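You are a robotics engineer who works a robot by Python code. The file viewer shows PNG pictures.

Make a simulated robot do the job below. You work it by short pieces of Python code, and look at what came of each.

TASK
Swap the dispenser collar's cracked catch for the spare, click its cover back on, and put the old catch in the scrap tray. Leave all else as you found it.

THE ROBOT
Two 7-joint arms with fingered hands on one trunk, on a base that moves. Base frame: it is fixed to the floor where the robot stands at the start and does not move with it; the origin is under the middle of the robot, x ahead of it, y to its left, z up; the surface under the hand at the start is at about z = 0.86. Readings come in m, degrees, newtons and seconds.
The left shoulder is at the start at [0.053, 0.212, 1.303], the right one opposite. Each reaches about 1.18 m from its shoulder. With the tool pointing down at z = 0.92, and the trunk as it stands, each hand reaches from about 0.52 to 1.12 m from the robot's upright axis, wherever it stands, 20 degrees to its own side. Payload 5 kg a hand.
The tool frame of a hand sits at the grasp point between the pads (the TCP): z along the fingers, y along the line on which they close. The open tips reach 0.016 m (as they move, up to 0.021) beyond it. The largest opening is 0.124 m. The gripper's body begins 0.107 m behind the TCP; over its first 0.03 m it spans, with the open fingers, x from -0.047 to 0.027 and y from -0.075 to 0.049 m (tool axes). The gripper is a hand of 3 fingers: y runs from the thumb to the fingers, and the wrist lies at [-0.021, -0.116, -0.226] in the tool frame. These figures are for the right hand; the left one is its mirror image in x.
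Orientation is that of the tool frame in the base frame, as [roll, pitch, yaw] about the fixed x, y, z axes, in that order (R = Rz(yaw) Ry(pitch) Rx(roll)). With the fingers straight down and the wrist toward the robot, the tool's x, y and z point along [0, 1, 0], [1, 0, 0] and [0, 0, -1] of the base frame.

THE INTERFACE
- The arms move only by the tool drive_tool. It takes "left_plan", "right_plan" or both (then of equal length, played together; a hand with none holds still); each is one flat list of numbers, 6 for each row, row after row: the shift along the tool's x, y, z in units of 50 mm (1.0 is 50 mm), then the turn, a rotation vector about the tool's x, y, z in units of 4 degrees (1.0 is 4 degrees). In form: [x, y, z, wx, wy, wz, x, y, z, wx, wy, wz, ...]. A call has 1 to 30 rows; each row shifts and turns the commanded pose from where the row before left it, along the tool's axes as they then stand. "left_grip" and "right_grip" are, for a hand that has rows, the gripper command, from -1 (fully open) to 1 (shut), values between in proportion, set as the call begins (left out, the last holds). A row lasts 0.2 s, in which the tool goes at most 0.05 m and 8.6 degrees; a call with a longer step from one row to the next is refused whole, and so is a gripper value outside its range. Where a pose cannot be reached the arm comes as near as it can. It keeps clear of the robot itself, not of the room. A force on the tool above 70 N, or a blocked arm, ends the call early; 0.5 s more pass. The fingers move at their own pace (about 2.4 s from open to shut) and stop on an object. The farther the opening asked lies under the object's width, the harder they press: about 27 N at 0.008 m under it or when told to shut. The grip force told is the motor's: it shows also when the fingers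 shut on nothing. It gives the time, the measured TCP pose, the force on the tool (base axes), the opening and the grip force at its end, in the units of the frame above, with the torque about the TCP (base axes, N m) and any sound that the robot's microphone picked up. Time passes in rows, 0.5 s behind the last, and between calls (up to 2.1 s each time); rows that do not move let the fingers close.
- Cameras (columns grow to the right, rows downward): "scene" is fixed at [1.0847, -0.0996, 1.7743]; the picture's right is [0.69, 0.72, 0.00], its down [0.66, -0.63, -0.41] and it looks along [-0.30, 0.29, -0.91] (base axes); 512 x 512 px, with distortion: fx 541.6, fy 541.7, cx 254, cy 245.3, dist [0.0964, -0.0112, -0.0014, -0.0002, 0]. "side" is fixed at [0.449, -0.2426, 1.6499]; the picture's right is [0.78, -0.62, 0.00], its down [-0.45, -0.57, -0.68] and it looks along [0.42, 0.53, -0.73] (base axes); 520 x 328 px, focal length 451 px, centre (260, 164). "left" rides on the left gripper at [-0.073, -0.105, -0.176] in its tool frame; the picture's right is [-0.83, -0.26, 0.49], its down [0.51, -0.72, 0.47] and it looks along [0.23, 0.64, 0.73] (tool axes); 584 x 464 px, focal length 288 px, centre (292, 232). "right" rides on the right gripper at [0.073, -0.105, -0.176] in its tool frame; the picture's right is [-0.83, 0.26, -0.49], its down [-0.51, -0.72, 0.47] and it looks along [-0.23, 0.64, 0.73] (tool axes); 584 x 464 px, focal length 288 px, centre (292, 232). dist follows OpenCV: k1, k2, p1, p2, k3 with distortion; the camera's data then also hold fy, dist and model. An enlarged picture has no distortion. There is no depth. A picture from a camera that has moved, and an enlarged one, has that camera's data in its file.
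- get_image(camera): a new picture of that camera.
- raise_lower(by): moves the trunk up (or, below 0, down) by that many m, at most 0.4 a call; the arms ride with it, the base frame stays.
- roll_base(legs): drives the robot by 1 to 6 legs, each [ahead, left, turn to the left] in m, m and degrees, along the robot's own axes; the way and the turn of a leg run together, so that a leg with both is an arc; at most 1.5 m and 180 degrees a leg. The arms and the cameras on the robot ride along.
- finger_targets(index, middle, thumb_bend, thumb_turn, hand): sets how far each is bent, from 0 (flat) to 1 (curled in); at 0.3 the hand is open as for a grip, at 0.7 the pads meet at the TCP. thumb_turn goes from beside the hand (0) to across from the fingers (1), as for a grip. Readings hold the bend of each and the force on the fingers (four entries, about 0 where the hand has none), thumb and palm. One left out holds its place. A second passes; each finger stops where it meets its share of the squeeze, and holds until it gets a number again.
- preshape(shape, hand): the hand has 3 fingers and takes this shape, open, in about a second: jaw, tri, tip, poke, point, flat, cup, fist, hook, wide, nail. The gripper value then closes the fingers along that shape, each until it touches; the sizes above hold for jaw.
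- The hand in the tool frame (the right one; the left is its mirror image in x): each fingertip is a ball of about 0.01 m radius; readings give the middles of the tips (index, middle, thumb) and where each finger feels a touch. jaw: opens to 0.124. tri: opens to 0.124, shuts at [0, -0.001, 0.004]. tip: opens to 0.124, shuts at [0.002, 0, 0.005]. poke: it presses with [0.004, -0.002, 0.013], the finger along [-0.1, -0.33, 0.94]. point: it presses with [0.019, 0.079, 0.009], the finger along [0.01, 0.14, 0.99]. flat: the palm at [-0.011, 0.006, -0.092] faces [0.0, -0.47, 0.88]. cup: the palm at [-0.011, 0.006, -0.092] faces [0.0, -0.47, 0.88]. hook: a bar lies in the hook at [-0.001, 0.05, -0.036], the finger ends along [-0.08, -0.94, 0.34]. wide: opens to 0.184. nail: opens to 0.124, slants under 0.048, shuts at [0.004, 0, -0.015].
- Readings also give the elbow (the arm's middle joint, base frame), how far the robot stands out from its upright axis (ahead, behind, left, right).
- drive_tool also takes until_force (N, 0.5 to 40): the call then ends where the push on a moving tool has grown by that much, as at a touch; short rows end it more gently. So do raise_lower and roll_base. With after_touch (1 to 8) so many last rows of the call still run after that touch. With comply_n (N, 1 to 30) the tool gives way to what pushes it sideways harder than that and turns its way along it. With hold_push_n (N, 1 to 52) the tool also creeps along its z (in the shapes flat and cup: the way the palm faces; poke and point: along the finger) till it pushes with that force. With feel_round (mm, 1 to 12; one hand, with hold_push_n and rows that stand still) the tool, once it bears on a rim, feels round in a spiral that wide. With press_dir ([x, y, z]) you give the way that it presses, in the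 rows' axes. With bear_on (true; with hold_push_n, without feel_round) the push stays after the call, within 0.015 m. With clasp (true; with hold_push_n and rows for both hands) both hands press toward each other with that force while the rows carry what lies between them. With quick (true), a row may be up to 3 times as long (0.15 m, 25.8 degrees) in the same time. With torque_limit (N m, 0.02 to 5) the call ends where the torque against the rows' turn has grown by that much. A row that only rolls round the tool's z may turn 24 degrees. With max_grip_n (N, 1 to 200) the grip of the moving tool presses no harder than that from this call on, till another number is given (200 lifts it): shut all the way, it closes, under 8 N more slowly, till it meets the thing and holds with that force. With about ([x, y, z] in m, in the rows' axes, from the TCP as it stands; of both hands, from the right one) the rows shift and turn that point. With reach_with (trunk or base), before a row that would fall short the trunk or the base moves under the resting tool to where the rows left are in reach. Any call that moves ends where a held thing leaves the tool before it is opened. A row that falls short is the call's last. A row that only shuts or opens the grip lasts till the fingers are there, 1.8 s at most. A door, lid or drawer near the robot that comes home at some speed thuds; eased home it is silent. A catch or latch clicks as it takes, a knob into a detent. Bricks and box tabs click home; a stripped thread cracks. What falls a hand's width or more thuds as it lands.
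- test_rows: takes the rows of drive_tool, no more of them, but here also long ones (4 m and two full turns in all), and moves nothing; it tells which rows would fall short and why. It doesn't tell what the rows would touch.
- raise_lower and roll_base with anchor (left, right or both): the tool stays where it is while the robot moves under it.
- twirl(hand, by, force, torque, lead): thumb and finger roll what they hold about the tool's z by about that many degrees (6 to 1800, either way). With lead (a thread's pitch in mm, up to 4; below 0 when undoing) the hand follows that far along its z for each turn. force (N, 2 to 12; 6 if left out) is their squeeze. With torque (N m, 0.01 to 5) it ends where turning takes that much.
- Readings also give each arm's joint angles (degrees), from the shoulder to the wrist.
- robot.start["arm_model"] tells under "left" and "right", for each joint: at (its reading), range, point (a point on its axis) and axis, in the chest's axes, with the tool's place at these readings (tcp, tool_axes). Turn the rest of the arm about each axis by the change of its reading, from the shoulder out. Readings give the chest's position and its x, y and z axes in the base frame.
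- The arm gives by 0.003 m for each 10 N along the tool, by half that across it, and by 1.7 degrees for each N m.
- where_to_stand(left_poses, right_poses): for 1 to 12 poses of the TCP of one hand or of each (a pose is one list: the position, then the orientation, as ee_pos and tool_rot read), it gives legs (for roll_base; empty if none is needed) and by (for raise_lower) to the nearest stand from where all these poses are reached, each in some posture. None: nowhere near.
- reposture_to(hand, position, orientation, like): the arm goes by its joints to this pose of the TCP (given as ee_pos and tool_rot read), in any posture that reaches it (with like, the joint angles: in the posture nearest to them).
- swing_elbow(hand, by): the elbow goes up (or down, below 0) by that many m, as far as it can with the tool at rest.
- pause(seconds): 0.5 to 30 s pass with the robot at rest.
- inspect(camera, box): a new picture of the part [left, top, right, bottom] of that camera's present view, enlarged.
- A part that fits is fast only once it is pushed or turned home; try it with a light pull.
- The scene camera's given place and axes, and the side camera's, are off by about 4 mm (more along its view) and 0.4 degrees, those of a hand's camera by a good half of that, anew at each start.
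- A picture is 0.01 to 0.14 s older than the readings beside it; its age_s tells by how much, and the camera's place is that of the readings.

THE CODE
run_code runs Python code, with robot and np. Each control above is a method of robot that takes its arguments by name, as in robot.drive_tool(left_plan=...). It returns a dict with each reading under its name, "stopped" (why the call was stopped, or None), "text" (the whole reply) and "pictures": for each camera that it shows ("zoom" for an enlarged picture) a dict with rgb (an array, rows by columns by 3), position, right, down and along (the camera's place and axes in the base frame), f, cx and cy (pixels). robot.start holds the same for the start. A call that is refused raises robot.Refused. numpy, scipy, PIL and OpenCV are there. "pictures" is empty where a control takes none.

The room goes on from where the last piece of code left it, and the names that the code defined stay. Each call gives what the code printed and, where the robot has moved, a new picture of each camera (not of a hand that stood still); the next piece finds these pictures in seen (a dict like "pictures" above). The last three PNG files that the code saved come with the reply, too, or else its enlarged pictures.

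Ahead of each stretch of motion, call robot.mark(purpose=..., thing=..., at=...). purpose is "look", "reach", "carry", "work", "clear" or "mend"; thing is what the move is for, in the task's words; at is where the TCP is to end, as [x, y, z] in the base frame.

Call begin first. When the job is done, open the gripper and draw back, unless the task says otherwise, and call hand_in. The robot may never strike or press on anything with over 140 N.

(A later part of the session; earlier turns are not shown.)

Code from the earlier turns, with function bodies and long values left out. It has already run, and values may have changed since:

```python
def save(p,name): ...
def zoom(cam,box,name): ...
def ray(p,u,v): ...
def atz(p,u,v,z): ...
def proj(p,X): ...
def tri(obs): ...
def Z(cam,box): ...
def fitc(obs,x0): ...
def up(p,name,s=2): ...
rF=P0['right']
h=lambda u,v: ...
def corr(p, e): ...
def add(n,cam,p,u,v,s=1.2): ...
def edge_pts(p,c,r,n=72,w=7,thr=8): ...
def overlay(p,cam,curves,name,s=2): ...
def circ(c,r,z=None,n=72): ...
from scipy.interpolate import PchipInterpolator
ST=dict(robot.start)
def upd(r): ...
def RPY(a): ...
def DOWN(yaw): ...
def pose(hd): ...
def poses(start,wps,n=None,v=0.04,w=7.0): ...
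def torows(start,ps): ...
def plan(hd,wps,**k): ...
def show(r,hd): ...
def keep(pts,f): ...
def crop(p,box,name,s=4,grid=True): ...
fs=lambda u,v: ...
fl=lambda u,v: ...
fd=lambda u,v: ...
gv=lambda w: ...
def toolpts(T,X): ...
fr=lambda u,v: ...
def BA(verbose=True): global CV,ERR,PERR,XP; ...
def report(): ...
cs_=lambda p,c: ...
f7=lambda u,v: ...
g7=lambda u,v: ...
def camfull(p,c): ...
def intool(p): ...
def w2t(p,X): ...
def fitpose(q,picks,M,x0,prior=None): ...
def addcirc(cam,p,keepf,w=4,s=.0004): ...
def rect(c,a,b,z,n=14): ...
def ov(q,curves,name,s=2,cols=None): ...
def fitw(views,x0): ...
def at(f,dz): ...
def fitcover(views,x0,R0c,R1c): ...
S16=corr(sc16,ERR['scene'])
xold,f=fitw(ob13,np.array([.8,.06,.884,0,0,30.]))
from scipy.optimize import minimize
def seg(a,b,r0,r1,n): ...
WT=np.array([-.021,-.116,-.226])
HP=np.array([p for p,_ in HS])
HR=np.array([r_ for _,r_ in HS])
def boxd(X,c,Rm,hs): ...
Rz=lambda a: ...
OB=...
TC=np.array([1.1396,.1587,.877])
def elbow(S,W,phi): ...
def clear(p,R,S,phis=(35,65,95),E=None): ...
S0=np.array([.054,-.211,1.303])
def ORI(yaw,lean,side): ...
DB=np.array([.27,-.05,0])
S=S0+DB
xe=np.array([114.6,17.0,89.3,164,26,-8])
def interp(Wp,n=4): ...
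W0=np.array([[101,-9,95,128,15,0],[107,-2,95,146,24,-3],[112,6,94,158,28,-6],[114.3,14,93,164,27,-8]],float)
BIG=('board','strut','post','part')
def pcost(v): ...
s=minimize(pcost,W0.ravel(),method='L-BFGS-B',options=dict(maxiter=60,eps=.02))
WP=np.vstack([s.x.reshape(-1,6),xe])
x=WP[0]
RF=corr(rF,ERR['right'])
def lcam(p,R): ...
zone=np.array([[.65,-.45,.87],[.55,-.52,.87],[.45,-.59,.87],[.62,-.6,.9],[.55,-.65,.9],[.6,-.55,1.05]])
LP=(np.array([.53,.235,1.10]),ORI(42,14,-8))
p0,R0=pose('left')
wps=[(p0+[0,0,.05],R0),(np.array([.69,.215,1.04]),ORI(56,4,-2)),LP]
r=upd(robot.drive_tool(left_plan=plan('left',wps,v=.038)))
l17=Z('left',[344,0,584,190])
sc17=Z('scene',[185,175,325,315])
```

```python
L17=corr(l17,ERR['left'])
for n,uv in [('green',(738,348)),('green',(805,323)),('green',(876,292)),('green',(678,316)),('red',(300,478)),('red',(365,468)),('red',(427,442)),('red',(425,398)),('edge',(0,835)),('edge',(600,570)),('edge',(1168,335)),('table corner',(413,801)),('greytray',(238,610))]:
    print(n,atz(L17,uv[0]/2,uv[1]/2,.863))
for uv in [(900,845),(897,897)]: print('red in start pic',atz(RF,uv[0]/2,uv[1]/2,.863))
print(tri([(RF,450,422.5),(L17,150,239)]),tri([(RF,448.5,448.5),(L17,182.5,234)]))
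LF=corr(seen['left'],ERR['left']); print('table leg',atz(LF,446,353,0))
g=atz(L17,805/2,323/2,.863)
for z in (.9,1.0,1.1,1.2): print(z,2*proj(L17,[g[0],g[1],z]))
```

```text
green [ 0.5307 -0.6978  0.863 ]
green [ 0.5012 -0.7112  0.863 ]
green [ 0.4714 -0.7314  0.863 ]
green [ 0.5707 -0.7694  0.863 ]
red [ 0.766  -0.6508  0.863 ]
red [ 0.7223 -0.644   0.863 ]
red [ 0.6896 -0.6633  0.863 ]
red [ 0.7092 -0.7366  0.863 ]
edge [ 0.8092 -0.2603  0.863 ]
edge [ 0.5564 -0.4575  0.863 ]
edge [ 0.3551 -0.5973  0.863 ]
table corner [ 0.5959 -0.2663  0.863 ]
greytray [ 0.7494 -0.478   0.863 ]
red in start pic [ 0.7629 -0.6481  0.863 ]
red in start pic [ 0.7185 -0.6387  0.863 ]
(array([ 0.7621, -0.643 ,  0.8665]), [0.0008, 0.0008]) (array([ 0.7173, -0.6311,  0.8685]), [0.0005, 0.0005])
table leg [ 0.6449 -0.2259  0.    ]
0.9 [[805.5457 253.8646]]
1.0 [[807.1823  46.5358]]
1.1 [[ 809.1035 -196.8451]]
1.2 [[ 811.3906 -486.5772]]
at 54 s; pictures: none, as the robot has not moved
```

```python
OB['red']=(np.array([.73,-.70,1.2]),Rz(0),np.array([.06,.075,.4])); OB['green']=(np.array([.52,-.745,1.2]),Rz(0),np.array([.07,.06,.4]))
def clear(p,R,S,phis=(65,90),E=None):
    X=[p+R.apply(HP)];rr=[HR];W=p+R.apply(WT)
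    for e in ([elbow(S,W,np.radians(f)) for f in phis] if E is None else [E]):
        t=np.linspace(.08,1,14)[:,None];X.append(W+(e-W)*t);rr.append(np.interp(t[:,0],[0,.2,.4,.9,1],[.048,.052,.07,.072,.088]))
    X=np.concatenate(X);rr=np.concatenate(rr)
    return {k:float((boxd(X,*v)-rr).min()) for k,v in OB.items()}
BIG=('board','strut','post','part','red','green')
def c1(x,S):
    cl=clear(x[:3]/100,ORI(*x[3:]),S); rim=min(cl[k] for k in cl if k.startswith('rim'))
    return sum(np.exp(-cl[k]/.015) for k in BIG[:4])+sum(np.exp(-cl[k]/.03) for k in BIG[4:])+np.exp(-rim/.005)+np.exp(-cl['table']/.01)
xe=np.array([114.6,17.0,89.3,162,27,-7])
out={}
for dx in (.235,.26):
    DB=np.array([dx,-.02,0]); S=S0+DB
    W0=np.array([[108,-6,95.5,135,36,5],[112,3,95.4,150,38,0],[114.2,14,94.5,160,33,-5]],float)
    def pcost(v):
        Wp=np.vstack([v.reshape(-1,6),xe]);Q=interp(Wp,4)
        c=sum(c1(x,S) for x in Q[:-1])
        for f in np.linspace(0,.85,6):
            x=Wp[0].copy();x[:3]-=DB*(1-f)*100;c+=c1(x,S0+DB*f)
        d=np.diff(Wp,axis=0)*[1,1,1,.25,.25,.25]
        return c+.002*(d**2).sum()
    s=minimize(pcost,W0.ravel(),method='L-BFGS-B',options=dict(maxiter=50,eps=.02)); WP=np.vstack([s.x.reshape(-1,6),xe]); out[dx]=WP; print(dx,s.fun); print(WP.round(1))
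    for f in np.linspace(0,.85,6):
        x=WP[0];cl=clear(x[:3]/100-DB*(1-f),ORI(*x[3:]),S0+DB*f); print('base',round(f,2),{k:round(cl[k],3) for k in BIG})
    for x in interp(WP,3):
        cl=clear(x[:3]/100,ORI(*x[3:]),S); W=x[:3]/100+ORI(*x[3:]).apply(WT); print(x.round(1),[round(cl[k],3) for k in BIG+('table',)],round(min(cl[k] for k in cl if k.startswith('rim')),3),round(np.linalg.norm(W-S),3))
```

```text
0.235 2.074718267870287
[[106.1 -10.2  97.3 195.5  56.5  -1.1]
 [106.6  -4.7  96.5 189.   58.9  -6.3]
 [111.5   3.2  98.7 166.1  62.2  -6.3]
 [114.6  17.   89.3 162.   27.   -7. ]]
base 0.0 {'board': 0.111, 'strut': 0.189, 'post': 0.296, 'part': 0.291, 'red': 0.234, 'green': 0.277}
base 0.17 {'board': 0.091, 'strut': 0.169, 'post': 0.264, 'part': 0.261, 'red': 0.23, 'green': 0.273}
base 0.34 {'board': 0.078, 'strut': 0.156, 'post': 0.228, 'part': 0.23, 'red': 0.225, 'green': 0.27}
base 0.51 {'board': 0.075, 'strut': 0.153, 'post': 0.191, 'part': 0.199, 'red': 0.212, 'green': 0.267}
base 0.68 {'board': 0.082, 'strut': 0.154, 'post': 0.153, 'part': 0.166, 'red': 0.204, 'green': 0.269}
base 0.85 {'board': 0.1, 'strut': 0.156, 'post': 0.116, 'part': 0.13, 'red': 0.2, 'green': 0.275}
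[106.1 -10.2  97.3 195.5  56.5  -1.1] [0.122, 0.157, 0.085, 0.099, 0.197, 0.284, 0.077] 0.192 0.917
[106.1  -8.6  96.8 194.6  57.2  -3.6] [0.113, 0.141, 0.08, 0.096, 0.193, 0.28, 0.069] 0.175 0.914
[106.3  -6.7  96.5 192.2  58.   -5.5] [0.101, 0.123, 0.076, 0.094, 0.178, 0.263, 0.063] 0.156 0.906
[106.6  -4.7  96.5 189.   58.9  -6.3] [0.088, 0.102, 0.074, 0.091, 0.164, 0.249, 0.059] 0.137 0.897
[107.7  -2.4  97.  182.1  60.2  -6.3] [0.081, 0.081, 0.066, 0.089, 0.141, 0.224, 0.06] 0.118 0.878
[109.7   0.2  98.1 172.3  61.6  -6.3] [0.084, 0.066, 0.055, 0.087, 0.12, 0.202, 0.064] 0.104 0.854
[111.5   3.2  98.7 166.1  62.2  -6.3] [0.077, 0.059, 0.047, 0.081, 0.126, 0.208, 0.067] 0.089 0.844
[112.7   7.   97.4 164.   57.1  -6.4] [0.082, 0.048, 0.044, 0.074, 0.147, 0.232, 0.076] 0.057 0.843
[113.8  11.7  94.  162.5  44.2  -6.7] [0.052, 0.033, 0.037, 0.068, 0.181, 0.269, 0.047] 0.017 0.843
[114.6  17.   89.3 162.   27.   -7. ] [0.029, 0.023, 0.035, 0.093, 0.253, 0.342, 0.006] 0.011 0.862
0.26 2.2263543740242078
[[104.6  -9.9  97.2 204.5  52.7   2.6]
 [105.5  -6.   96.9 198.9  57.3  -3.6]
 [110.3   1.4  99.5 173.3  64.9  -7.1]
 [114.6  17.   89.3 162.   27.   -7. ]]
base 0.0 {'board': 0.137, 'strut': 0.2, 'post': 0.287, 'part': 0.281, 'red': 0.231, 'green': 0.258}
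base 0.17 {'board': 0.11, 'strut': 0.179, 'post': 0.256, 'part': 0.245, 'red': 0.223, 'green': 0.254}
base 0.34 {'board': 0.089, 'strut': 0.166, 'post': 0.226, 'part': 0.213, 'red': 0.205, 'green': 0.251}
base 0.51 {'board': 0.074, 'strut': 0.153, 'post': 0.197, 'part': 0.183, 'red': 0.191, 'green': 0.249}
base 0.68 {'board': 0.075, 'strut': 0.152, 'post': 0.16, 'part': 0.153, 'red': 0.184, 'green': 0.253}
base 0.85 {'board': 0.089, 'strut': 0.153, 'post': 0.123, 'part': 0.123, 'red': 0.181, 'green': 0.263}
[104.6  -9.9  97.2 204.5  52.7   2.6] [0.111, 0.154, 0.09, 0.093, 0.178, 0.276, 0.077] 0.193 0.908
[104.7  -9.   97.  203.7  53.9   0.2] [0.106, 0.145, 0.088, 0.091, 0.177, 0.275, 0.075] 0.184 0.906
[105.1  -7.6  96.9 201.7  55.5  -1.9] [0.099, 0.132, 0.083, 0.088, 0.173, 0.27, 0.074] 0.17 0.903
[105.5  -6.   96.9 198.9  57.3  -3.6] [0.091, 0.116, 0.077, 0.084, 0.168, 0.264, 0.07] 0.154 0.898
[106.7  -4.1  97.6 192.   60.1  -5.2] [0.083, 0.097, 0.069, 0.081, 0.146, 0.24, 0.065] 0.137 0.884
[108.5  -1.6  98.9 181.5  63.3  -6.5] [0.077, 0.077, 0.058, 0.081, 0.118, 0.21, 0.064] 0.123 0.859
[110.3   1.4  99.5 173.3  64.9  -7.1] [0.08, 0.06, 0.049, 0.075, 0.112, 0.203, 0.064] 0.106 0.842
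[111.8   5.5  98.1 168.3  59.5  -7.1] [0.077, 0.046, 0.044, 0.069, 0.122, 0.215, 0.073] 0.071 0.83
[113.2  10.8  94.4 164.4  45.8  -7.1] [0.063, 0.031, 0.037, 0.067, 0.15, 0.247, 0.051] 0.021 0.821
[114.6  17.   89.3 162.   27.   -7. ] [0.029, 0.023, 0.035, 0.093, 0.227, 0.326, 0.006] 0.011 0.839
at 54 s; pictures: none, as the robot has not moved
```

```python
DB=np.array([.245,-.02,0]); S=S0+DB
W0=np.array([[106,-7,96,175,42,-4],[111.5,3,96,166,44,-6],[114,13,94.5,162,36,-7]],float)
def pen(x,S): return 300*max(0,np.linalg.norm(x[:3]/100+ORI(*x[3:]).apply(WT)-S)-.85)**2*10+.01*max(0,x[4]-45)**2
def pcost(v):
    Wp=np.vstack([v.reshape(-1,6),xe]);Q=interp(Wp,4)
    c=sum(c1(x,S)+pen(x,S) for x in Q[:-1])
    for f in np.linspace(0,.85,6):
        x=Wp[0].copy();x[:3]-=DB*(1-f)*100;c+=c1(x,S0+DB*f)
    d=np.diff(Wp,axis=0)*[1,1,1,.25,.25,.25]
    return c+.002*(d**2).sum()+.0005*(Wp[0,3]-165)**2
s=minimize(pcost,W0.ravel(),method='L-BFGS-B',options=dict(maxiter=50,eps=.02)); WP=np.vstack([s.x.reshape(-1,6),xe]); print(s.fun); print(WP.round(1))
for f in np.linspace(0,.85,6):
    x=WP[0];cl=clear(x[:3]/100-DB*(1-f),ORI(*x[3:]),S0+DB*f); print('base',round(f,2),{k:round(cl[k],3) for k in BIG})
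for x in interp(WP,3):
    cl=clear(x[:3]/100,ORI(*x[3:]),S); W=x[:3]/100+ORI(*x[3:]).apply(WT); print(x.round(1),[round(cl[k],3) for k in BIG+('table',)],round(min(cl[k] for k in cl if k.startswith('rim')),3),round(np.linalg.norm(W-S),3))
PRE=(WP[0,:3]/100-DB,ORI(*WP[0,3:]))
YO=56.8+xold[5]-4.5
GO=xold[:3]-DOWN(YO).apply([.0012,.0005,0]); GO[2]=.8818
carry=[(GO+[0,-.004,.022],DOWN(YO)),(np.array([.80,.0,.945]),ORI(105,12,-1)),PRE]
for p,R in poses((GO,DOWN(YO)),carry,v=.03):
    cl=clear(p,R,S0); print(p.round(3),[round(cl[k],3) for k in ('board','collar','table','red','green')])
```

```text
2.869446509604056
[[107.6  -8.2  95.7 181.3  45.1  -1.1]
 [108.2  -2.   94.9 183.   44.6  -8.3]
 [112.7   4.6  97.2 162.5  45.5  -7.5]
 [114.6  17.   89.3 162.   27.   -7. ]]
base 0.0 {'board': 0.086, 'strut': 0.164, 'post': 0.307, 'part': 0.33, 'red': 0.176, 'green': 0.16}
base 0.17 {'board': 0.062, 'strut': 0.142, 'post': 0.265, 'part': 0.291, 'red': 0.159, 'green': 0.157}
base 0.34 {'board': 0.049, 'strut': 0.129, 'post': 0.224, 'part': 0.253, 'red': 0.137, 'green': 0.153}
base 0.51 {'board': 0.053, 'strut': 0.128, 'post': 0.182, 'part': 0.212, 'red': 0.112, 'green': 0.15}
base 0.68 {'board': 0.068, 'strut': 0.129, 'post': 0.141, 'part': 0.171, 'red': 0.093, 'green': 0.148}
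base 0.85 {'board': 0.089, 'strut': 0.13, 'post': 0.1, 'part': 0.13, 'red': 0.083, 'green': 0.154}
[107.6  -8.2  95.7 181.3  45.1  -1.1] [0.112, 0.134, 0.065, 0.094, 0.08, 0.165, 0.064] 0.164 0.851
[107.7  -6.2  95.1 182.5  44.8  -4.6] [0.101, 0.114, 0.064, 0.093, 0.09, 0.176, 0.058] 0.144 0.851
[107.9  -4.1  94.9 182.9  44.7  -7.2] [0.091, 0.094, 0.067, 0.091, 0.1, 0.186, 0.056] 0.124 0.85
[108.2  -2.   94.9 183.   44.6  -8.3] [0.086, 0.074, 0.063, 0.083, 0.111, 0.199, 0.056] 0.104 0.85
[109.3   0.   95.5 177.7  44.8  -8.1] [0.08, 0.06, 0.055, 0.079, 0.107, 0.195, 0.062] 0.088 0.838
[111.2   2.1  96.6 168.   45.2  -7.8] [0.077, 0.057, 0.049, 0.082, 0.097, 0.184, 0.073] 0.078 0.815
[112.7   4.6  97.2 162.5  45.5  -7.5] [0.077, 0.054, 0.046, 0.081, 0.106, 0.195, 0.079] 0.067 0.808
[113.6   8.   96.1 162.2  42.8  -7.3] [0.072, 0.043, 0.039, 0.075, 0.135, 0.227, 0.068] 0.046 0.818
[114.2  12.2  93.3 162.1  36.   -7.1] [0.035, 0.033, 0.037, 0.068, 0.179, 0.273, 0.042] 0.013 0.831
[114.6  17.   89.3 162.   27.   -7. ] [0.029, 0.023, 0.035, 0.093, 0.242, 0.335, 0.006] 0.011 0.853
[0.803 0.06  0.896] [0.035, 0.035, 0.009, 0.243, 0.261]
[0.803 0.053 0.912] [0.044, 0.048, 0.025, 0.232, 0.246]
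[0.802 0.04  0.925] [0.051, 0.065, 0.038, 0.214, 0.218]
[0.801 0.023 0.935] [0.058, 0.081, 0.049, 0.198, 0.188]
[0.8   0.008 0.942] [0.062, 0.095, 0.055, 0.188, 0.162]
[ 0.8   -0.002  0.945] [0.065, 0.103, 0.059, 0.183, 0.139]
[ 0.8   -0.01   0.947] [0.068, 0.109, 0.061, 0.183, 0.118]
[ 0.801 -0.017  0.949] [0.071, 0.115, 0.063, 0.186, 0.101]
[ 0.802 -0.024  0.95 ] [0.074, 0.12, 0.064, 0.191, 0.089]
[ 0.804 -0.031  0.952] [0.076, 0.126, 0.066, 0.196, 0.082]
[ 0.806 -0.037  0.953] [0.079, 0.131, 0.066, 0.195, 0.078]
[ 0.808 -0.043  0.954] [0.082, 0.136, 0.066, 0.188, 0.077]
[ 0.81  -0.048  0.955] [0.084, 0.141, 0.066, 0.18, 0.079]
[ 0.814 -0.053  0.955] [0.086, 0.145, 0.066, 0.172, 0.083]
[ 0.817 -0.056  0.956] [0.087, 0.148, 0.065, 0.166, 0.092]
[ 0.821 -0.059  0.956] [0.088, 0.151, 0.065, 0.163, 0.105]
[ 0.825 -0.061  0.957] [0.088, 0.154, 0.064, 0.164, 0.124]
[ 0.829 -0.062  0.957] [0.087, 0.155, 0.064, 0.17, 0.146]
[ 0.831 -0.062  0.957] [0.086, 0.156, 0.064, 0.176, 0.16]
at 54 s; pictures: none, as the robot has not moved
```

```python
robot.mark(purpose='reach',thing='old catch',at=[float(x) for x in GO])
r=upd(robot.drive_tool(right_plan=plan('right',[(GO+[-.003,-.015,.032],DOWN(YO)),(GO+[0,0,.02],DOWN(YO)),(GO,DOWN(YO))],v=.018))); show(r,'right')
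r18=Z('right',[245,250,342,327]); up(r18,'a.png')
```

```text
t 56.1 stopped None
  right ee_pos [0.8031, 0.0622, 0.882]
  right tool_rot [-179.5, 0.0, 79.9]
  right wrist_force [-0.9, -1.1, -0.8]
  right ft_torque [0.0, -0.03, -0.02]
  right width 0.0347
  right grip_force 0.1
  right finger forces [0.0, 0.0, 0.1, 0.0, 0.0, 0.1]
  right fingertips [[0.0012, 0.0267, 0.005], [-0.0123, -0.0043, -0.057], [0.0002, -0.0283, 0.003]]
  right joint angles [93.0, 19.0, -88.8, 87.0, 36.7, -78.9, 84.3]
  right elbow [0.4946, -0.3332, 1.1621]
  | right joints allow a turn about the tool's z of: [120.0, -160.0]
at 56 s; pictures: scene, right, side, a.png
```

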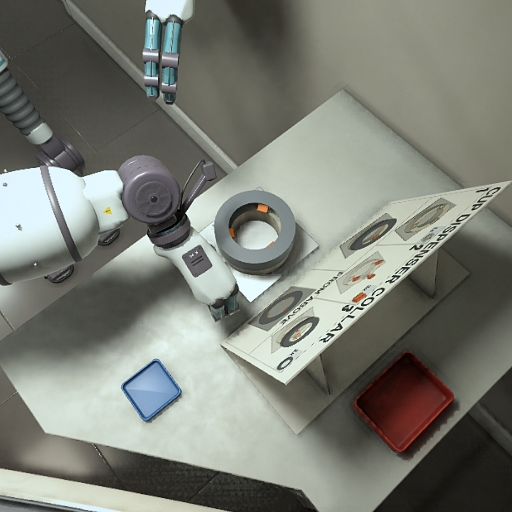

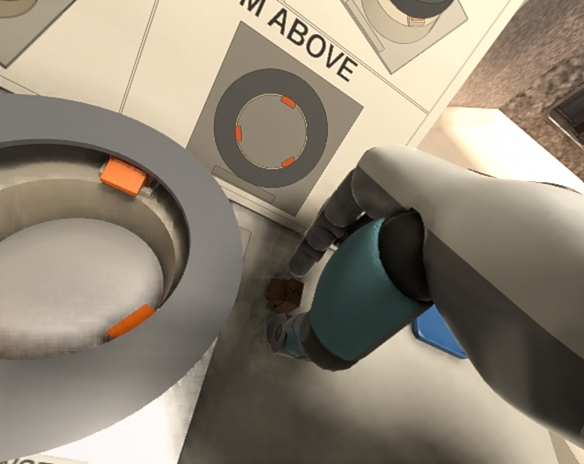

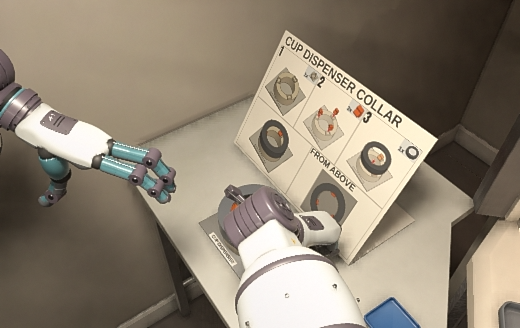

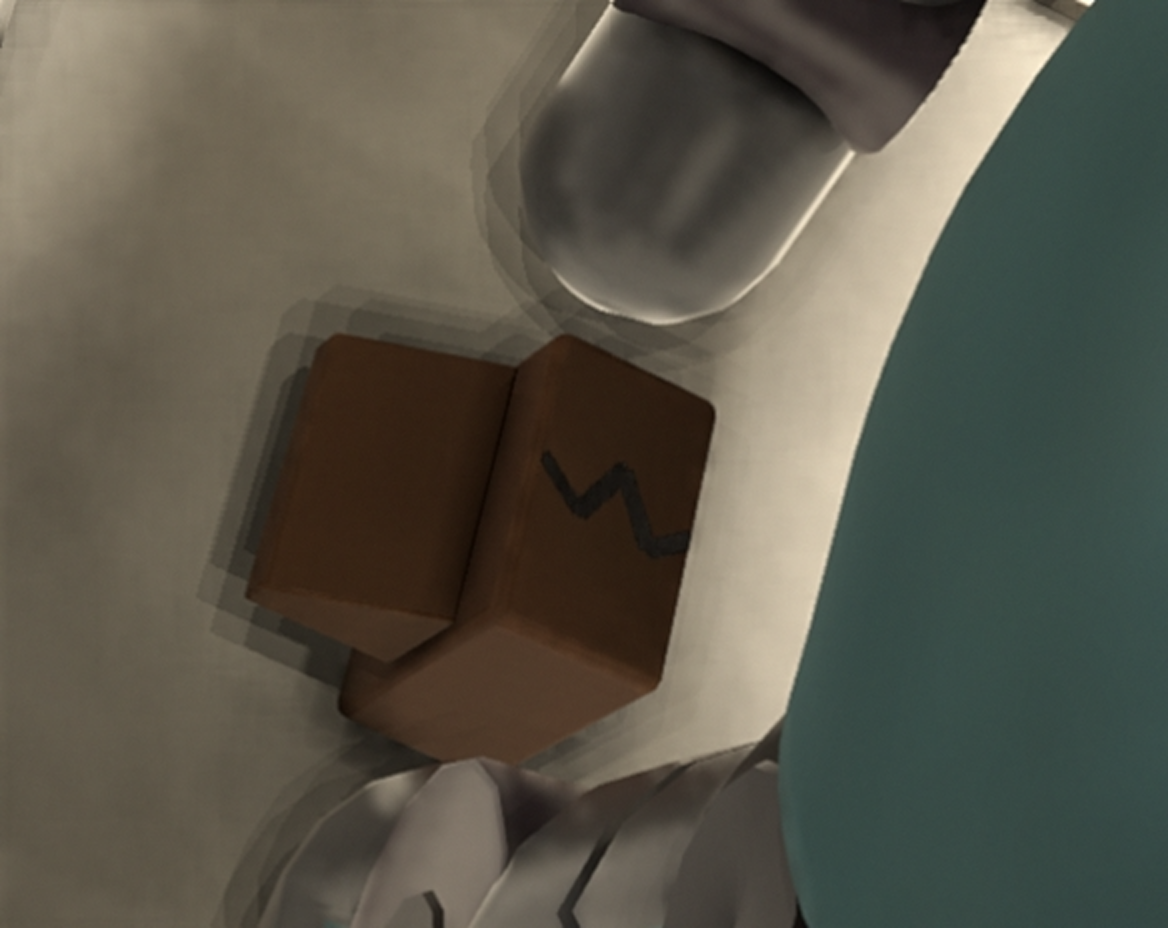

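```python
r=upd(robot.drive_tool(right_plan=[0]*6,right_grip=1,max_grip_n=14)); print(r['right_width'],r['right_finger forces'])
pl=plan('right',carry,v=.03,w=7.3)
t=robot.test_rows(right_plan=pl)['text']; print(len(pl)//6,t)
if t.startswith('every') and .012<r['right_width']<.022:
    robot.mark(purpose='carry',thing='old catch',at=[float(x) for x in PRE[0]])
    r=upd(robot.drive_tool(right_plan=pl)); show(r,'right'); print(r['stands out'])
```

```text
0.0158 [10.3, 0.0, 0.1, 0.1, 10.5, 0.0]
18 every row is in reach
right fingertips at the last pose, as now bent (base frame): [[0.828, -0.047, 0.964], [0.843, -0.106, 0.996], [0.832, -0.073, 0.94]]
t 61.5 stopped None
  right ee_pos [0.8303, -0.0608, 0.9562]
  right tool_rot [135.2, 1.4, -178.9]
  right wrist_force [0.1, -0.2, -0.4]
  right ft_torque [0.0, 0.0, 0.05]
  right width 0.0139
  right grip_force 13.6
  right finger forces [13.0, 0.0, 0.0, 0.1, 13.0, 0.0]
  right fingertips [[0.0027, 0.0155, 0.005], [-0.0117, -0.0013, -0.0709], [0.0004, -0.0192, 0.0032]]
  right joint angles [106.6, 28.5, -123.8, 54.7, 23.2, 67.8, 58.4]
  right elbow [0.482, -0.4138, 1.2504]
  | right joints allow a turn about the tool's z of: [260.0, -360.0]
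[0.918, 0.26, 0.586, 0.505]
at 61 s; pictures: scene, right, side
```

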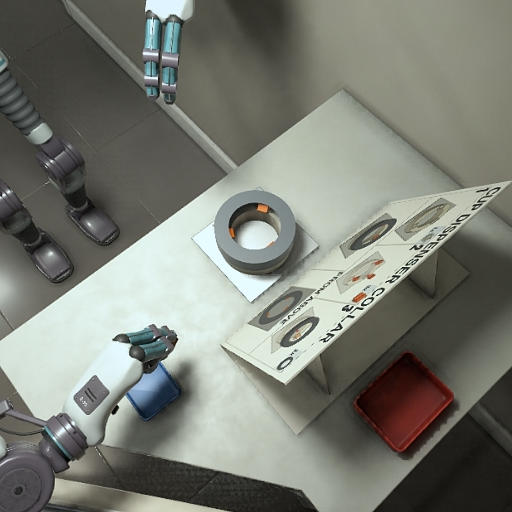

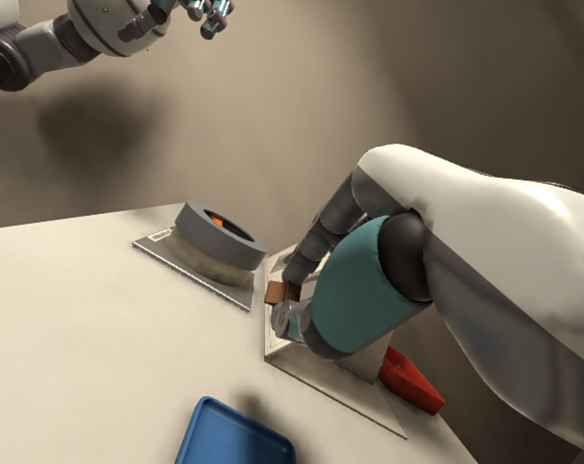

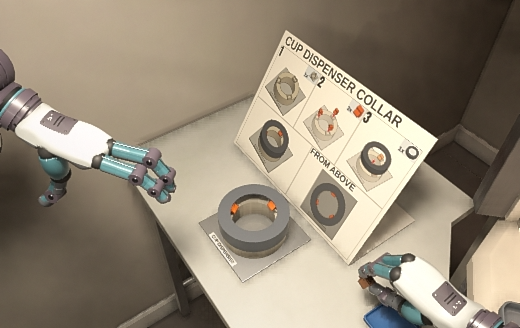

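```python
r19=Z('right',[360,335,457,425]); up(r19,'a.png')
R19=corr(r19,ERR['right'])
E=np.array(ST['right_elbow']); p0,R0=pose('right')
for f in np.linspace(0,1,6): print({k:round(v,3) for k,v in clear(p0+DB*f,R0,S0+DB*f,E=E+DB*f).items() if k in BIG})
robot.mark(purpose='carry',thing='old catch',at=[float(x) for x in p0+DB])
r=upd(robot.roll_base(legs=[[.245,-.021,0]])); show(r,'right'); print(r['robot x, y, heading'],r['left_ee_pos'],r['left_elbow'],r['chest position'])
```

```text
{'board': 0.086, 'strut': 0.164, 'post': 0.308, 'part': 0.331, 'red': 0.185, 'green': 0.183}
{'board': 0.058, 'strut': 0.138, 'post': 0.259, 'part': 0.286, 'red': 0.162, 'green': 0.179}
{'board': 0.047, 'strut': 0.126, 'post': 0.21, 'part': 0.24, 'red': 0.134, 'green': 0.175}
{'board': 0.06, 'strut': 0.127, 'post': 0.161, 'part': 0.191, 'red': 0.115, 'green': 0.174}
{'board': 0.08, 'strut': 0.129, 'post': 0.113, 'part': 0.143, 'red': 0.107, 'green': 0.182}
{'board': 0.111, 'strut': 0.133, 'post': 0.065, 'part': 0.095, 'red': 0.103, 'green': 0.198}
t 63.9 stopped None
  right ee_pos [1.0727, -0.0817, 0.9566]
  right tool_rot [135.2, 1.4, -179.0]
  right wrist_force [-0.3, 0.5, 0.2]
  right ft_torque [-0.01, 0.01, -0.01]
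  right width 0.0139
  right grip_force 13.5
  right finger forces [12.4, 0.0, 0.1, 0.0, 12.4, 0.0]
  right fingertips [[0.0027, 0.0155, 0.005], [-0.0117, -0.0013, -0.0709], [0.0024, -0.0203, 0.0032]]
  right joint angles [106.6, 28.4, -123.8, 54.7, 23.2, 67.8, 58.5]
  right elbow [0.7278, -0.4366, 1.2513]
[0.2407, -0.0183, -0.1] [0.7701, 0.2139, 1.1004] [0.4337, 0.475, 0.9419] [0.2762, -0.0202, 1.3105]
at 64 s; pictures: scene, right, left, side, a.png
```

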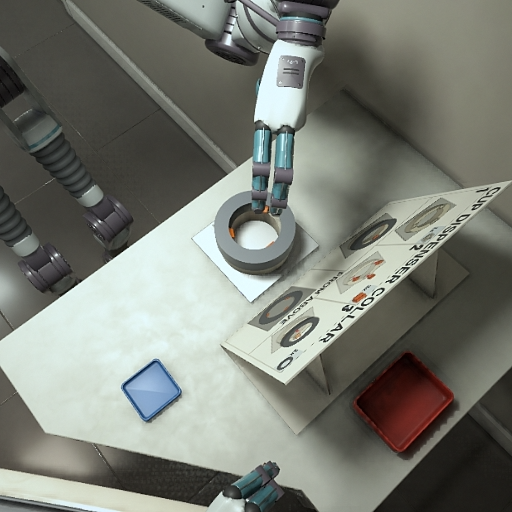

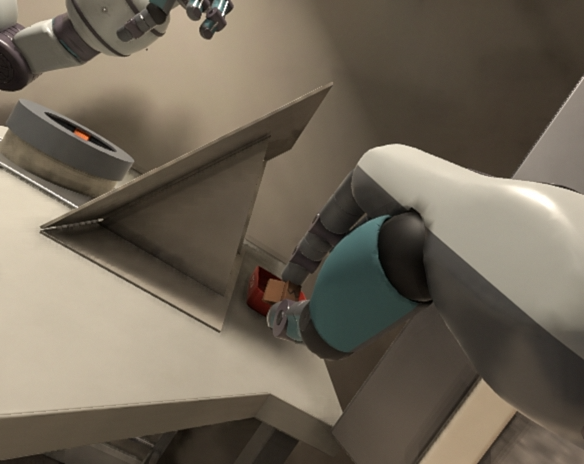

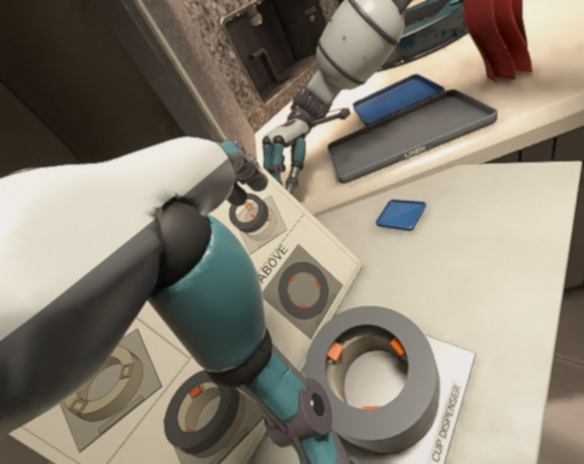

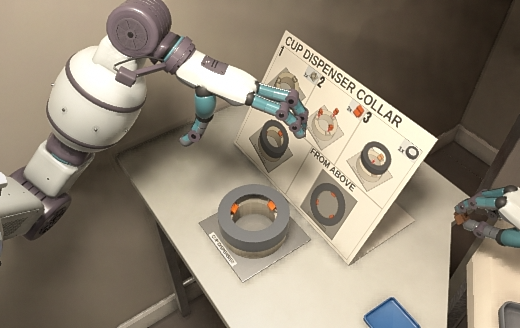

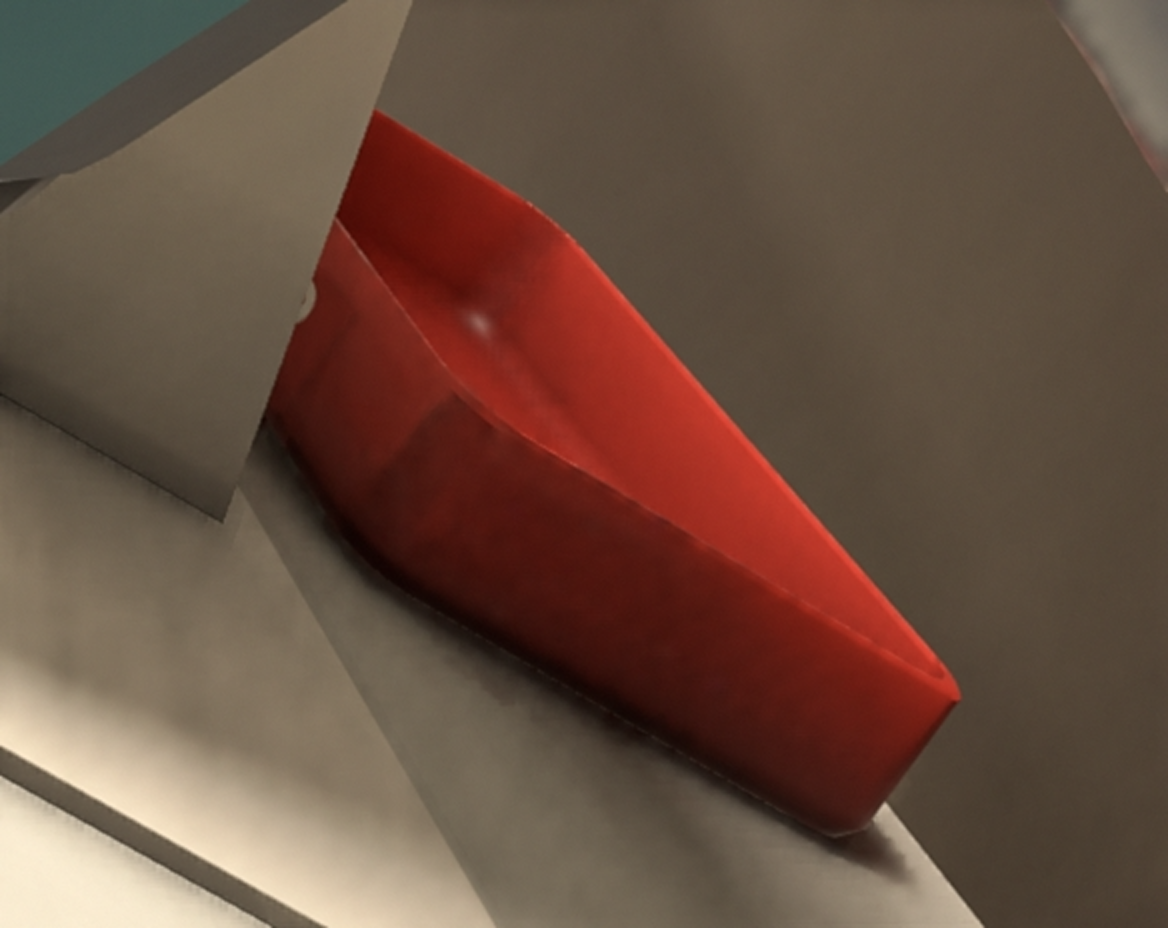

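```python
RN=corr(seen['right'],ERR['right'])
print('bBR',proj(RN,XP['bBR']),'(41,230)  bTR',proj(RN,XP['bTR']),'(333,83) foot',proj(RN,XP['foot']),'(221,331)  post',proj(RN,[1.1733,-.0699,.8652]),'(345,459) notch',proj(RN,[1.1157,-.0497,.8614]),'(268,394)')
print('rim SE',tri([(R19,955/2,692/2),(S16,585/2,983/2)]),'rim SW',tri([(R19,468/2,395/2),(S16,380/2,770/2)]),'rim NE',tri([(R19,552/2,218/2),(S16,815/2,737/2)]))
o_,d_=ray(RN,268,137); print('strut top',o_+d_*(.085-o_[1])/d_[1])
r20=Z('right',[215,245,312,322]); up(r20,'a.png')
```

```text
bBR [[ 42.4484 229.0521]] (41,230)  bTR [[334.9491  82.3948]] (333,83) foot [[221.7706 329.2063]] (221,331)  post [[330.7535 431.8437]] (345,459) notch [[270.8562 391.4881]] (268,394)
rim SE (array([1.1852, 0.0957, 0.8899]), [0.0003, 0.0003]) rim SW (array([1.0891, 0.0992, 0.891 ]), [0.0003, 0.0003]) rim NE (array([1.1896, 0.2173, 0.8912]), [0.0004, 0.0004])
strut top [0.9914 0.085  1.0633]
at 64 s; pictures: a.png
```

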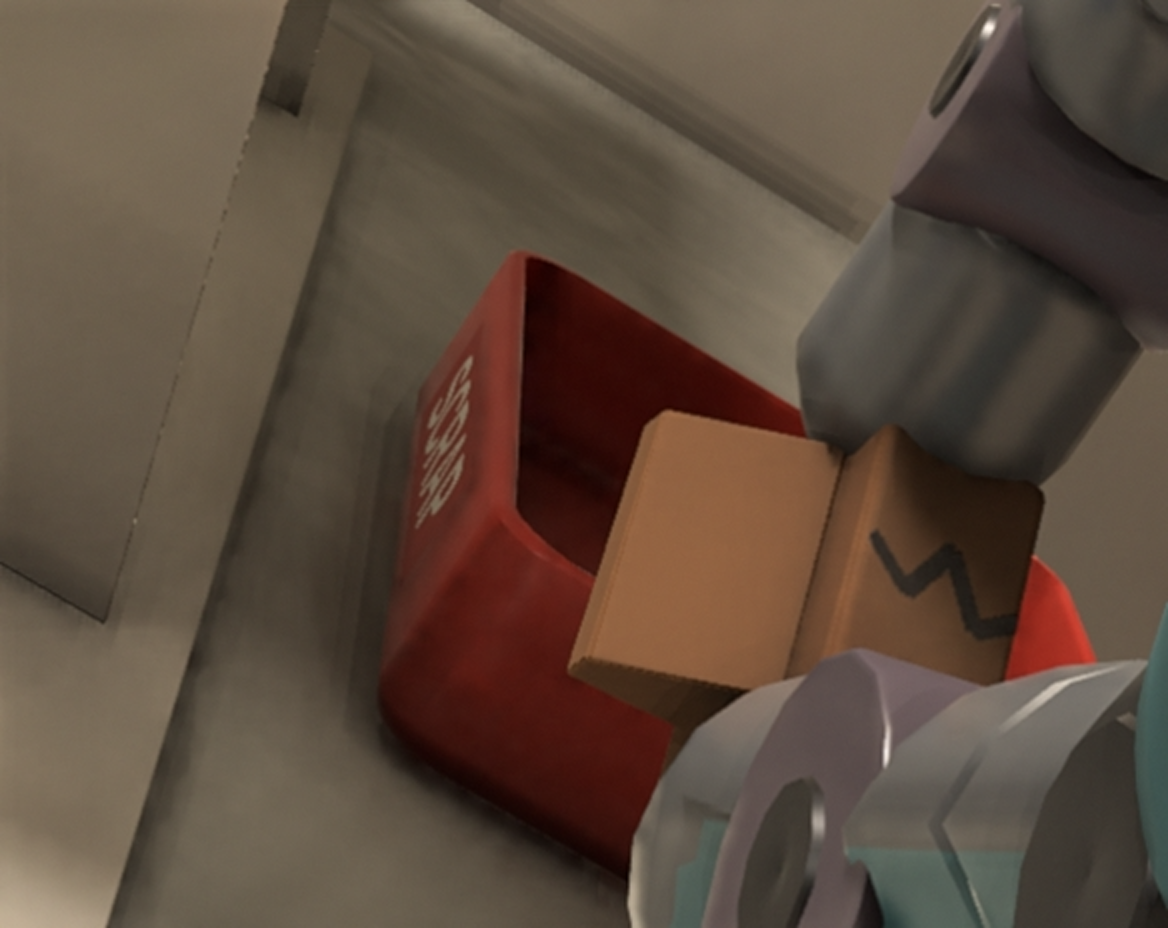

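```python
p0,R0=pose('right'); S=S0+np.array(ST['chest position'])-[.0356,.0012,1.3098]
W=p0+R0.apply(WT); sw=min(range(0,170),key=lambda f:np.linalg.norm(elbow(S,W,np.radians(f))-ST['right_elbow'])); print('swivel',sw,S)
a_,b_=np.array([1.054,.085,.865]),np.array([.991,.088,1.064]); u_=(b_-a_)/np.linalg.norm(b_-a_); w_=np.cross(u_,[0,1,0]); w_/=np.linalg.norm(w_); w_*=np.sign(-w_[0])
OB['strut']=((a_+b_)/2+w_*.03,np.stack([u_,np.cross(w_,u_),w_],1),np.array([.105,.003,.03]))
PH=(sw-30,sw-10,sw+12)
def c1(x,S):
    cl=clear(x[:3]/100,ORI(*x[3:]),S,phis=PH); rim=min(cl[k] for k in cl if k.startswith('rim'))
    return sum(np.exp(-cl[k]/.015) for k in BIG[:4])+sum(np.exp(-cl[k]/.03) for k in BIG[4:])+np.exp(-rim/.006),cl
def fcost(x):
    c,cl=c1(x,S); return c+pen(x,S)+.5*max(0,x[2]-89.2)**2*10+.5*max(0,np.linalg.norm(x[:2]/100-TC[:2])*100-2)**2+100*max(0,.005-cl['table'])
s=minimize(fcost,xe,method='Nelder-Mead',options=dict(maxfev=1200,initial_simplex=xe+np.vstack([np.zeros(6),np.diag([.7,.7,.3,6,4,5])]))); xe2=s.x; print(xe2.round(1),{k:round(v,3) for k,v in c1(xe2,S)[1].items()})
x0=np.r_[p0*100,181.3,45.1,-1.1]
def pcost(v):
    Wp=np.vstack([x0,v.reshape(-1,6),xe2]);Q=interp(Wp,5)
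    c=sum(c1(x,S)[0]+pen(x,S) for x in Q[1:-1])
    d=np.diff(Wp,axis=0)*[1,1,1,.25,.25,.25]
    return c+.003*(d**2).sum()
s=minimize(pcost,np.array([[110,2,95.5,172,44,-5],[113.5,12.5,94,165,38,-7]],float).ravel(),method='L-BFGS-B',options=dict(maxiter=40,eps=.02)); WP=np.vstack([x0,s.x.reshape(-1,6),xe2]); print(WP.round(1))
for x in interp(WP,4):
    cl=c1(x,S)[1]; W=x[:3]/100+ORI(*x[3:]).apply(WT); print(x.round(1),[round(cl[k],3) for k in BIG+('table',)],round(min(cl[k] for k in cl if k.startswith('rim')),3),round(np.linalg.norm(W-S),3))
wp=[(x[:3]/100,ORI(*x[3:])) for x in interp(WP,4)[1:]]
print(robot.test_rows(right_plan=plan('right',wp,v=.022))['text'])
```

```text
swivel 121 [ 0.2946 -0.2324  1.3037]
[113.   17.6  89.3 171.   28.5 -16.7] {'board': 0.023, 'strut': 0.04, 'post': 0.042, 'part': 0.099, 'collar': 0.17, 'table': 0.005, 'rimS': 0.011, 'rimN': 0.011, 'rimW': 0.014, 'rimE': 0.044, 'red': 0.239, 'green': 0.331}
[[107.3  -8.2  95.7 181.3  45.1  -1.1]
 [108.6  -0.4  93.9 181.   45.  -11.2]
 [111.9   7.   96.8 168.5  45.1 -20.1]
 [113.   17.6  89.3 171.   28.5 -16.7]]
[107.3  -8.2  95.7 181.3  45.1  -1.1] [0.11, 0.142, 0.068, 0.097, 0.081, 0.164, 0.063] 0.164 0.852
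[107.4  -6.2  94.8 181.3  45.   -3.8] [0.101, 0.122, 0.066, 0.096, 0.089, 0.173, 0.055] 0.143 0.851
[107.8  -4.2  94.3 181.2  45.   -6.3] [0.094, 0.104, 0.067, 0.095, 0.098, 0.183, 0.05] 0.123 0.85
[108.2  -2.3  94.  181.1  45.   -8.8] [0.091, 0.088, 0.066, 0.09, 0.108, 0.194, 0.047] 0.104 0.85
[108.6  -0.4  93.9 181.   45.  -11.2] [0.083, 0.074, 0.062, 0.082, 0.118, 0.205, 0.046] 0.085 0.85
[109.3   1.4  94.4 178.9  45.  -13.9] [0.075, 0.067, 0.06, 0.079, 0.12, 0.207, 0.051] 0.071 0.843
[110.3   3.2  95.4 174.7  45.  -16.8] [0.067, 0.069, 0.059, 0.081, 0.114, 0.202, 0.061] 0.062 0.829
[111.3   5.   96.4 170.5  45.1 -19.1] [0.064, 0.069, 0.06, 0.085, 0.113, 0.201, 0.072] 0.059 0.816
[111.9   7.   96.8 168.5  45.1 -20.1] [0.061, 0.069, 0.056, 0.086, 0.123, 0.212, 0.077] 0.056 0.814
[112.3   9.3  96.3 168.6  43.7 -20. ] [0.062, 0.06, 0.05, 0.078, 0.142, 0.232, 0.071] 0.043 0.819
[112.7  11.8  94.7 168.8  39.9 -19.5] [0.053, 0.054, 0.048, 0.077, 0.165, 0.257, 0.056] 0.026 0.825
[112.9  14.6  92.3 169.6  34.6 -18.5] [0.035, 0.045, 0.041, 0.084, 0.197, 0.289, 0.033] 0.015 0.834
[113.   17.6  89.3 171.   28.5 -16.7] [0.023, 0.04, 0.042, 0.099, 0.239, 0.331, 0.005] 0.011 0.851
every row is in reach
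right fingertips at the last pose, as now bent (base frame): [[1.129, 0.192, 0.894], [1.118, 0.142, 0.954], [1.129, 0.16, 0.88]]
at 64 s; pictures: scene, side
```

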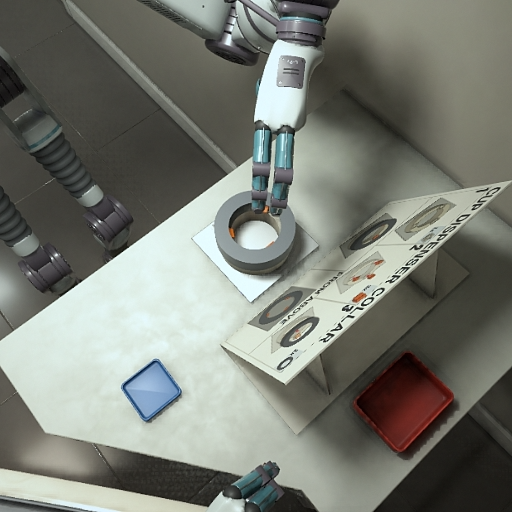

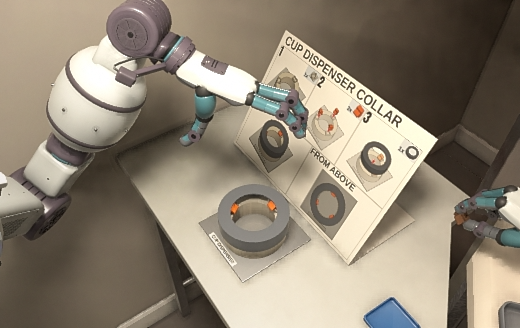

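```python
WIN=np.array([[108.8,-.4,95.4,180,45,-11],[111.7,7,95.8,170,45,-19],[112.7,11.8,94.6,169,40,-19],[113.0,15.0,92.4,169.6,35,-18]])
for x in interp(np.vstack([x0,WIN]),2): cl=c1(x,S)[1]; print([round(cl[k],3) for k in BIG[:4]],round(min(cl[k] for k in cl if k.startswith('rim')),3))
robot.mark(purpose='carry',thing='old catch',at=[float(v) for v in xe2[:3]/100])
r=upd(robot.drive_tool(right_plan=plan('right',[(x[:3]/100,ORI(*x[3:])) for x in WIN],v=.022,w=4))); show(r,'right')
p0,R0=pose('right'); print({k:round(v,3) for k,v in clear(p0,R0,S,E=np.array(r['right_elbow'])).items()})
sd21=Z('side',[370,90,520,240]); up(sd21,'a.png'); sc21=Z('scene',[260,320,480,512]); up(sc21,'b.png')
```

```text
[0.11, 0.142, 0.068, 0.097] 0.164
[0.09, 0.107, 0.066, 0.094] 0.127
[0.077, 0.079, 0.061, 0.083] 0.092
[0.067, 0.068, 0.058, 0.079] 0.061
[0.067, 0.067, 0.053, 0.082] 0.046
[0.067, 0.058, 0.047, 0.074] 0.034
[0.055, 0.055, 0.047, 0.075] 0.025
[0.041, 0.051, 0.042, 0.078] 0.022
[0.034, 0.046, 0.038, 0.082] 0.019
t 67.2 stopped None
  right ee_pos [1.1313, 0.1509, 0.9239]
  right tool_rot [144.9, 17.7, 169.3]
  right wrist_force [0.4, 0.8, 0.0]
  right ft_torque [-0.04, 0.01, -0.02]
  right width 0.0148
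  right grip_force 14.4
  right finger forces [12.5, 0.1, 0.1, 0.0, 12.6, 0.0]
  right fingertips [[0.0027, 0.0155, 0.005], [-0.0117, -0.0013, -0.0709], [0.0011, -0.0191, 0.0026]]
  right joint angles [105.2, 13.3, -118.3, 58.3, 26.4, 29.9, 44.8]
  right elbow [0.763, -0.3116, 1.2415]
  | right joints allow a turn about the tool's z of: [240.0, -260.0]
{'board': 0.034, 'strut': 0.047, 'post': 0.037, 'part': 0.082, 'collar': 0.19, 'table': 0.034, 'rimS': 0.019, 'rimN': 0.05, 'rimW': 0.031, 'rimE': 0.044, 'red': 0.225, 'green': 0.324}
at 67 s; pictures: scene, right, side, a.png, b.png
```

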